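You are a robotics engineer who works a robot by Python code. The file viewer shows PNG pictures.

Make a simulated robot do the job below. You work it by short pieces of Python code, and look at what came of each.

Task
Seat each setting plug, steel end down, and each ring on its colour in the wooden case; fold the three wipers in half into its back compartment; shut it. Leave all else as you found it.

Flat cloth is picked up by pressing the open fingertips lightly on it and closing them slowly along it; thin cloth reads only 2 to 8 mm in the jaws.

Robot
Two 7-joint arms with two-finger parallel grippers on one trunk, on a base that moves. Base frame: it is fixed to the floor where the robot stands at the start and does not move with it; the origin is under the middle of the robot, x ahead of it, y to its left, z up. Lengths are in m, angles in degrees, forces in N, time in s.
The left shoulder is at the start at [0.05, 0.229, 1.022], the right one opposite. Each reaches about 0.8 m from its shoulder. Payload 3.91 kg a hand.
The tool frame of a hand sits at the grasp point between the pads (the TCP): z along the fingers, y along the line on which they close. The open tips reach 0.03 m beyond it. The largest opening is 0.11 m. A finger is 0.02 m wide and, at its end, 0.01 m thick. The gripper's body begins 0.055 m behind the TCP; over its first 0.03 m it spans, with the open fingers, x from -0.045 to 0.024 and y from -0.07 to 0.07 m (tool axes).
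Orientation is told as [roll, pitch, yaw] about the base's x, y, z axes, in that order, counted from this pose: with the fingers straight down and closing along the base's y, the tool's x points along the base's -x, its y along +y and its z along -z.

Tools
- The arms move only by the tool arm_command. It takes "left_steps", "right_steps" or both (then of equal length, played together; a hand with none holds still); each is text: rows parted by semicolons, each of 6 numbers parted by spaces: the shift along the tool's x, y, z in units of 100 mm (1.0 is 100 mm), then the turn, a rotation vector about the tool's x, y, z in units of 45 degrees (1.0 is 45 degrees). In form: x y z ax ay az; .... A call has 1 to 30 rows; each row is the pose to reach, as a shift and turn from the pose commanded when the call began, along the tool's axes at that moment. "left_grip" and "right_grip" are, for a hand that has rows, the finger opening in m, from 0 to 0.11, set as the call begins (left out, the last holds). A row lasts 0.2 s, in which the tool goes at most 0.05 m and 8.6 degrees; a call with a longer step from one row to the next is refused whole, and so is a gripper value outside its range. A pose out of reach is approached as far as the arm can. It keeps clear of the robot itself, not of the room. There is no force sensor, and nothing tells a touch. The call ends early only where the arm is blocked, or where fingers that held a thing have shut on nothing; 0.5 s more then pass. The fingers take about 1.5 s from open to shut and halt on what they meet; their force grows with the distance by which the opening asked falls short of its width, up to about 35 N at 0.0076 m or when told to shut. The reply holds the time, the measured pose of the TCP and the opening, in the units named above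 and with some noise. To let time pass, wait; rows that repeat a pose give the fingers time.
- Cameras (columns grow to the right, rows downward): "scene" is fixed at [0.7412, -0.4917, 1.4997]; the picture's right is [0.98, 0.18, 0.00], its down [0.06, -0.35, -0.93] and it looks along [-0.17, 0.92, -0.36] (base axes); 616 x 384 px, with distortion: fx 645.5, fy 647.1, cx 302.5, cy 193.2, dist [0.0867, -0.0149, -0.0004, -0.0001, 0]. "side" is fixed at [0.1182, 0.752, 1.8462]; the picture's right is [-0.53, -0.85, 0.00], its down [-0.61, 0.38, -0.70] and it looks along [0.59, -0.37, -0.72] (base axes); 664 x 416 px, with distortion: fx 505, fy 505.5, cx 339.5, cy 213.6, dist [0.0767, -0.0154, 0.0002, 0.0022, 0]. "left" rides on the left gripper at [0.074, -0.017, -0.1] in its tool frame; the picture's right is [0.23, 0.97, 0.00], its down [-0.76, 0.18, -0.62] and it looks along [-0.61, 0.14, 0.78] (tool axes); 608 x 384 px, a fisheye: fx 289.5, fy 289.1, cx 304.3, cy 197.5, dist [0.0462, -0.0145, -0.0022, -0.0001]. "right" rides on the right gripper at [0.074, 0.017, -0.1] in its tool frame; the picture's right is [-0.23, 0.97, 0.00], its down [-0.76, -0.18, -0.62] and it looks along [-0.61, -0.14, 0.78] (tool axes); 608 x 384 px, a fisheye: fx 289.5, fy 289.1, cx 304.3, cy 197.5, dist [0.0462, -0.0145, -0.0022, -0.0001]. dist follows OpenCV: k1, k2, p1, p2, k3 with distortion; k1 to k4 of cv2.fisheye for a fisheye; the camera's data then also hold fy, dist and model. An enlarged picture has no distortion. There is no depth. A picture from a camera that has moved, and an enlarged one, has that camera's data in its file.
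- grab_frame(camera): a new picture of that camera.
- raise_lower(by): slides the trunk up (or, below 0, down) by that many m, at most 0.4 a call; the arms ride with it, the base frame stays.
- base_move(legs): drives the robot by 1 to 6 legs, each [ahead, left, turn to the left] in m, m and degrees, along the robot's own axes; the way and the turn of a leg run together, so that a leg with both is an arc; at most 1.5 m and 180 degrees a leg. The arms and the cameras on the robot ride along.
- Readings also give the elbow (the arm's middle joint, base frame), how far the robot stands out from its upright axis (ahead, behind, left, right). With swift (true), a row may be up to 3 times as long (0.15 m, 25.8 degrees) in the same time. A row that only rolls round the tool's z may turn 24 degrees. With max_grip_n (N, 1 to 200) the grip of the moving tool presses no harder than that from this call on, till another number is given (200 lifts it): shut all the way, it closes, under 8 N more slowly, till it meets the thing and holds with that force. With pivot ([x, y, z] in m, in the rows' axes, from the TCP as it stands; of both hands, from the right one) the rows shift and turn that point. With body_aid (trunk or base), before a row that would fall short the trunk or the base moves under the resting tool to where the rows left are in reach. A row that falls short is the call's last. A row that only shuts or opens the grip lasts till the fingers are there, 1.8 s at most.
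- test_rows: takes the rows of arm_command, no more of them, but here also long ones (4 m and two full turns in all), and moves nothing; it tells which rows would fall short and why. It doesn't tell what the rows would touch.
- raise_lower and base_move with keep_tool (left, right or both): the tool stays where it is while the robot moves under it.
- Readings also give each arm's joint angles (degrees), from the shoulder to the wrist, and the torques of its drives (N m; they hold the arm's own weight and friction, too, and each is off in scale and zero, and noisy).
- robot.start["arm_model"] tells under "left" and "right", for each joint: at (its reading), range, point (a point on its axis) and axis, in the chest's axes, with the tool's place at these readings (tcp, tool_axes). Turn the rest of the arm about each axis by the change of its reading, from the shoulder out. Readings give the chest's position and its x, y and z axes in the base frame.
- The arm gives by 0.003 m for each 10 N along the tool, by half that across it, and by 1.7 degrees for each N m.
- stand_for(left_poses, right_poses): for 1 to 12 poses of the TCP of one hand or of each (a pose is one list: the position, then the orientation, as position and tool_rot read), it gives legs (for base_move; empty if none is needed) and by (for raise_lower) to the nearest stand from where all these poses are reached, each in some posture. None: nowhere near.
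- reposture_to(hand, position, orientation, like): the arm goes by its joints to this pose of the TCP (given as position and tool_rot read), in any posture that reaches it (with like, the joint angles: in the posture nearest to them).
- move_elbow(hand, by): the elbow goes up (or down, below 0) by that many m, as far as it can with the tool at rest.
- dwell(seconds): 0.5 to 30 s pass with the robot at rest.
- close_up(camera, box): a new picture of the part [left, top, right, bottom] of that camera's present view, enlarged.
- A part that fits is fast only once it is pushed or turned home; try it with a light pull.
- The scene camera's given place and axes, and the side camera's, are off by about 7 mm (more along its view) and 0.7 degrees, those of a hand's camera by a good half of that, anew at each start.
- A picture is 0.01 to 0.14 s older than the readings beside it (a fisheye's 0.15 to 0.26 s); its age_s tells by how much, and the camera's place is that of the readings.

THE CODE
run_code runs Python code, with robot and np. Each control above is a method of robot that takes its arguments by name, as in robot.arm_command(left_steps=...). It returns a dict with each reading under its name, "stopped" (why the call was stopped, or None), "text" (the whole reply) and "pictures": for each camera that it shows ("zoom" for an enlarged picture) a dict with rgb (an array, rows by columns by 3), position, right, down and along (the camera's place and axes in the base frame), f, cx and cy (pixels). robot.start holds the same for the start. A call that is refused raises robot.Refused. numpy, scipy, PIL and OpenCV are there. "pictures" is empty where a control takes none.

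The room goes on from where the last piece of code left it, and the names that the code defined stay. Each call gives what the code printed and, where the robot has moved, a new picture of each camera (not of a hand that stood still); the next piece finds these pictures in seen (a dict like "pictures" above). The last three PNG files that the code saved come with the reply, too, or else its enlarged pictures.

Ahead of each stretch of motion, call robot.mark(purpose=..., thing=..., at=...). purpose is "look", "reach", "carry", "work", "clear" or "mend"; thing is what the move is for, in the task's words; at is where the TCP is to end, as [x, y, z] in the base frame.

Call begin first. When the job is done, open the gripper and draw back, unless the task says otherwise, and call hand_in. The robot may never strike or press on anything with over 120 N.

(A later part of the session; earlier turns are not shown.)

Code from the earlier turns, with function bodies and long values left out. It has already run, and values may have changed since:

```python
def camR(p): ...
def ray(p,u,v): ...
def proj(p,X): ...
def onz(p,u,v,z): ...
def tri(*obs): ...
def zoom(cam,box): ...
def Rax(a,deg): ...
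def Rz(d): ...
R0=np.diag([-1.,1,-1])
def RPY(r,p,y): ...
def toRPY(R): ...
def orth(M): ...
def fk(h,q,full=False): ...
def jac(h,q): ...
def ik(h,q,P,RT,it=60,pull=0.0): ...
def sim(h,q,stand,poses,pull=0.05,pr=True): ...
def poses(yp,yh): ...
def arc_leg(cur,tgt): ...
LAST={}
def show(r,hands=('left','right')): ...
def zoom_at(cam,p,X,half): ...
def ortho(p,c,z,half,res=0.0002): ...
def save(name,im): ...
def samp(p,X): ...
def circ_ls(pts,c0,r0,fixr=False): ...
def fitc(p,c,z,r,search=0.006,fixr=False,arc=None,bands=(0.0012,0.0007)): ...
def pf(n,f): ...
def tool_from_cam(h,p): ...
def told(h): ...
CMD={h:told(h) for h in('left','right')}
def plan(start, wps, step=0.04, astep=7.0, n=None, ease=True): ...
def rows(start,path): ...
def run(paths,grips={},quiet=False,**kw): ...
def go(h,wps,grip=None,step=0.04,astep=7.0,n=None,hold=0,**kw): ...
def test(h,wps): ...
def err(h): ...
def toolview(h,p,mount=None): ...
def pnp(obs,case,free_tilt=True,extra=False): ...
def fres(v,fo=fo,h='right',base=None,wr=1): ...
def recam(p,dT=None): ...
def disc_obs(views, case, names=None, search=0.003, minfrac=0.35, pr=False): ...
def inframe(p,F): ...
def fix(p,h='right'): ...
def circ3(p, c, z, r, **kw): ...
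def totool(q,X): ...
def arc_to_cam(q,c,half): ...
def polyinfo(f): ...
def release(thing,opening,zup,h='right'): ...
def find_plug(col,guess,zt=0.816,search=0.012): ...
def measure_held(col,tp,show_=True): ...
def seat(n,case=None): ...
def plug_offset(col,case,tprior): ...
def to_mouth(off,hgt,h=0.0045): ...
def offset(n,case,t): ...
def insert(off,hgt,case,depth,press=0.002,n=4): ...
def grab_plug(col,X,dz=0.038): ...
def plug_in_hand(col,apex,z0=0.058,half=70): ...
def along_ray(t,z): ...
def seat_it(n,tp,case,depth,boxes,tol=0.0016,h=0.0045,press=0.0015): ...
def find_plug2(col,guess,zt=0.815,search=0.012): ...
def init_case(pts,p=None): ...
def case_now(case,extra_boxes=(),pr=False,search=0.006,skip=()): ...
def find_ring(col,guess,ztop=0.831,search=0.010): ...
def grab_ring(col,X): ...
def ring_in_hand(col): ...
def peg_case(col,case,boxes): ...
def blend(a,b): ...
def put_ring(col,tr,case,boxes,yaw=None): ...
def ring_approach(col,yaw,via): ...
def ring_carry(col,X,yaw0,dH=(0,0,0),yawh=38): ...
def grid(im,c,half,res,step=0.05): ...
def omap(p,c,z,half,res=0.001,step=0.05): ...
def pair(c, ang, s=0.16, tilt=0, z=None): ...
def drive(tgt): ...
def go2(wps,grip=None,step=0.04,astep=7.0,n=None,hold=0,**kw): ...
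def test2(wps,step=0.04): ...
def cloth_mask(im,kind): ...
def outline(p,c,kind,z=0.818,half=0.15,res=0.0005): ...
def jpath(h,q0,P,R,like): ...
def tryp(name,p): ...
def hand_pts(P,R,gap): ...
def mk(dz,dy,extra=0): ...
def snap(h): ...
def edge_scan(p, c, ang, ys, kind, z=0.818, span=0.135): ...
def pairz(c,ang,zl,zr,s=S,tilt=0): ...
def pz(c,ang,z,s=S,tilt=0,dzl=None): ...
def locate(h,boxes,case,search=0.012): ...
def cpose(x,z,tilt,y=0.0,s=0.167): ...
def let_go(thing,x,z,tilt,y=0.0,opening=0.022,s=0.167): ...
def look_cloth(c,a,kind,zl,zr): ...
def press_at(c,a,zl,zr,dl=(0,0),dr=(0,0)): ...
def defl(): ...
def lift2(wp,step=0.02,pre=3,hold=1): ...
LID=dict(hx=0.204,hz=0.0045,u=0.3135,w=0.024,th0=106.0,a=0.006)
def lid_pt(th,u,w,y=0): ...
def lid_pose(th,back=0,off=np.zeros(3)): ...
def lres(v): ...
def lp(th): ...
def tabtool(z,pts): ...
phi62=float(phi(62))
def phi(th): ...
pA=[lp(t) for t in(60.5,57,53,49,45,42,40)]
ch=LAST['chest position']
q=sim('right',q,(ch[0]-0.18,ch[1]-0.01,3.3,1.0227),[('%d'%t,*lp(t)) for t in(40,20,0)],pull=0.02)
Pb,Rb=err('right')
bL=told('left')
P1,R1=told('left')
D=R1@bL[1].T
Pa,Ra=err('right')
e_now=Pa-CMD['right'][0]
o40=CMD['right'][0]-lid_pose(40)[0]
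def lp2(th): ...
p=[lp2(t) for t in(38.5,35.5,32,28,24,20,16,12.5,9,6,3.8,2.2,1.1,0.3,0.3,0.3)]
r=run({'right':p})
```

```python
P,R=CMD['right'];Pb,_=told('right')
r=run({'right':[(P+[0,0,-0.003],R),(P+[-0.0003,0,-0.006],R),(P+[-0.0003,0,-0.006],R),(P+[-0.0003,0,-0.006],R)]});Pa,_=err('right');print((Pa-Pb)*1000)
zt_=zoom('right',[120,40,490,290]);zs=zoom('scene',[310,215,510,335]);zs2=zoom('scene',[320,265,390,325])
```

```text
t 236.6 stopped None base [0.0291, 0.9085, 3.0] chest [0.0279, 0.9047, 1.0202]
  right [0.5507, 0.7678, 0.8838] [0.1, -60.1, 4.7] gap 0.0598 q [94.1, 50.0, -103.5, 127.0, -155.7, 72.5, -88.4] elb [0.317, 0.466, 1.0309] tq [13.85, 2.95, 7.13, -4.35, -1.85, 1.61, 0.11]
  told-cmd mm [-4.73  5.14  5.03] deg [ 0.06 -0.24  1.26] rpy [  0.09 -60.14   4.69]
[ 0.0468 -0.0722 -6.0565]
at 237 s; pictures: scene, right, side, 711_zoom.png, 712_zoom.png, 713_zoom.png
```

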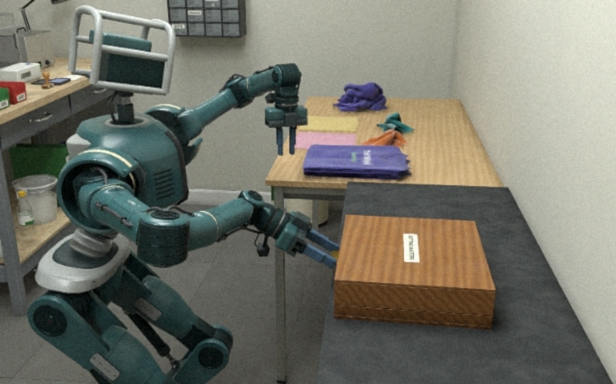

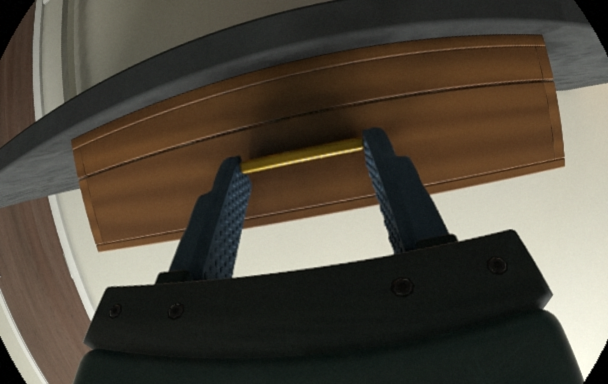

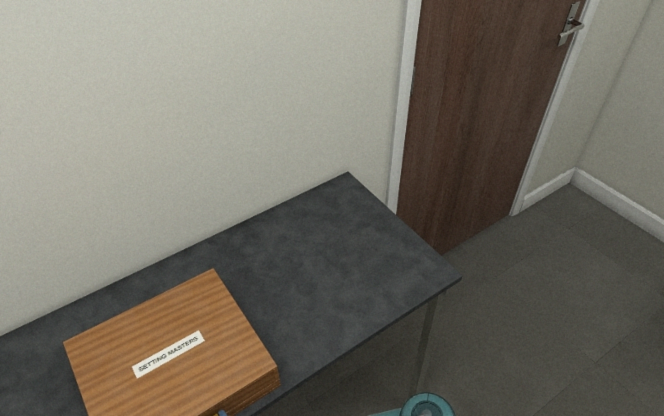

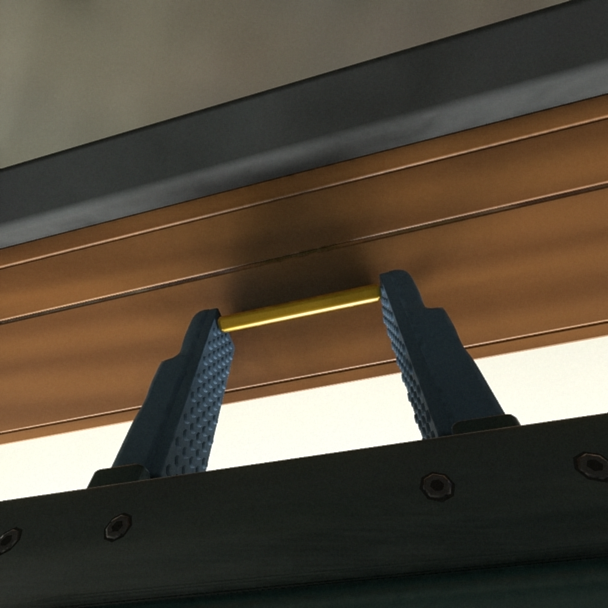

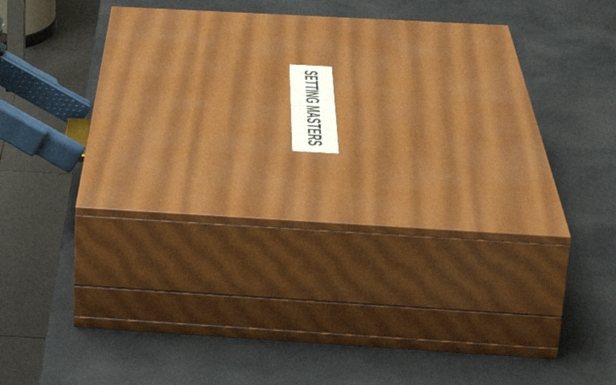

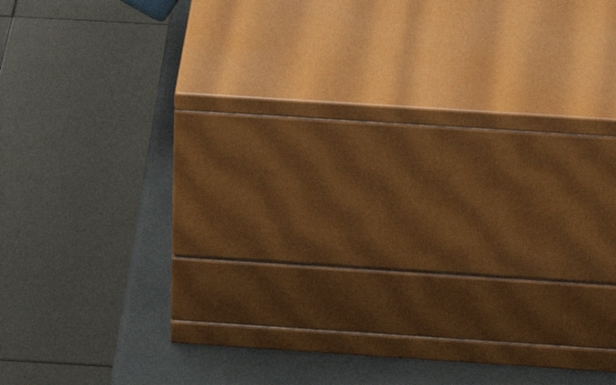

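```python
P,R=CMD['right']
wp=[(P+[-0.03,-0.002,0.022],R),(np.array([0.44,0.70,1.01]),Rz(3.5)@Rax([0,1,0],-28)@R0)]
pR=[(P,R)]+plan((P,R),wp,step=0.035);pL=[CMD['left']]*len(pR)
t=robot.test_rows(left_steps=rows(CMD['left'],pL),right_steps=rows(CMD['right'],pR))['text'];print(t)
if t.startswith('every'):
    robot.mark(purpose='clear',thing='lid of the wooden case',at=[0.44,0.70,1.01])
    r=run({'left':pL,'right':pR},{'left':0.11,'right':0.11})
    zs=zoom('scene',[310,215,510,335]);zo=zoom('scene',[250,70,520,240])
    save('a',zs['rgb']);save('b',blend(robot.start['pictures']['scene']['rgb'],robot.grab_frame(camera='scene')['pictures']['scene']['rgb']))
```

```text
every row is in reach
t 240.6 stopped None base [0.0291, 0.9085, 3.0] chest [0.0282, 0.9041, 1.0224]
  left [0.3766, 1.1986, 0.998] [-0.6, -0.3, -59.9] gap 0.1098 q [117.1, 63.8, -89.3, 115.4, 112.9, -106.8, -7.9] elb [0.1871, 1.4131, 1.093] tq [8.38, -3.53, 5.25, -1.44, 0.05, 0.02, -0.05]
  right [0.4378, 0.7017, 1.01] [-0.1, -28.6, 4.2] gap 0.1102 q [117.4, 62.2, -85.8, 128.9, -88.3, 92.5, -114.1] elb [0.2491, 0.4221, 1.098] tq [8.07, -2.82, 5.52, -1.96, -0.43, -0.27, 0.11]
at 241 s; pictures: scene, right, left, side, a.png, b.png
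```

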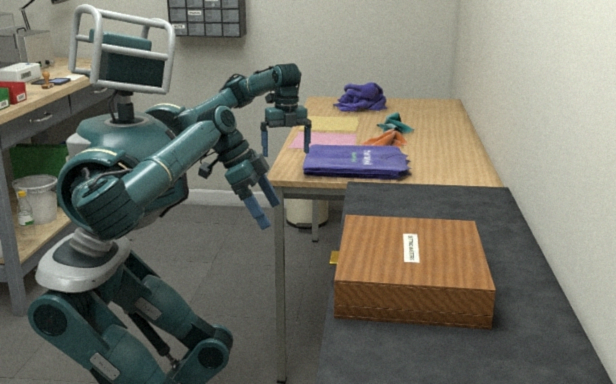

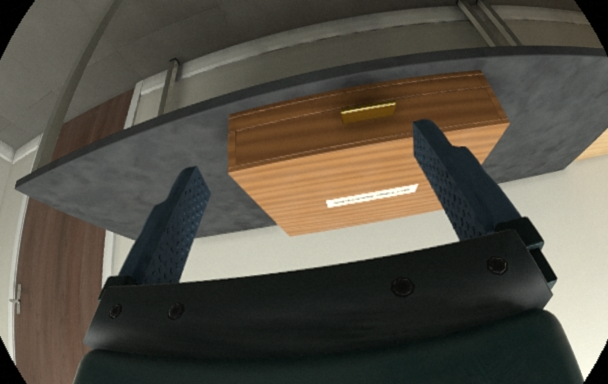

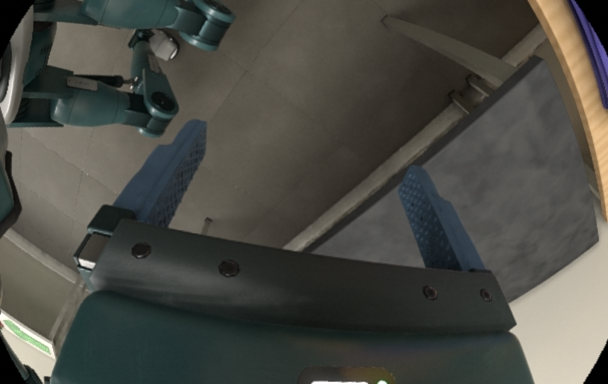

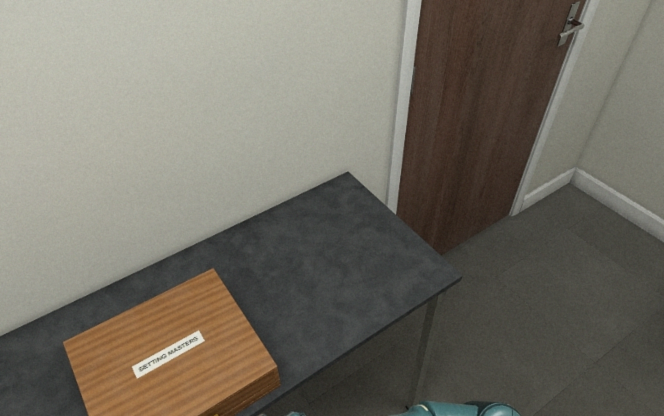

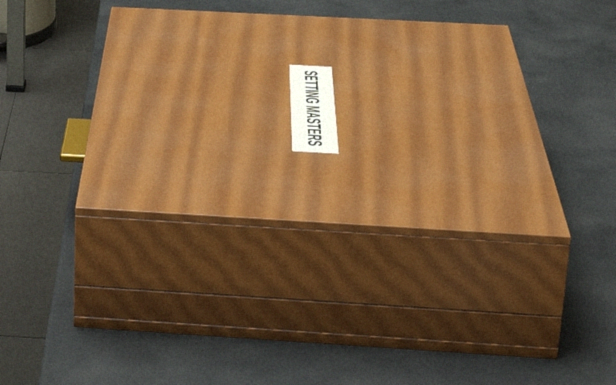

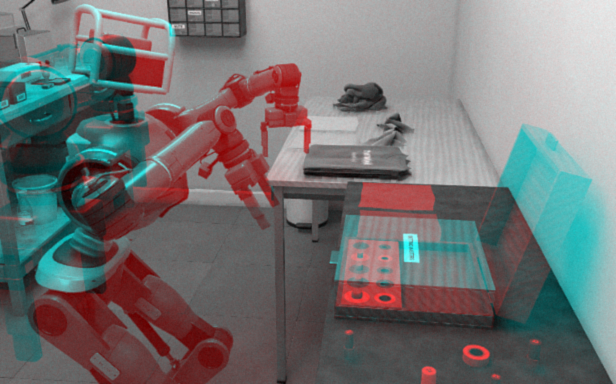

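Request:
hand_in()

```text
Handed in.
```

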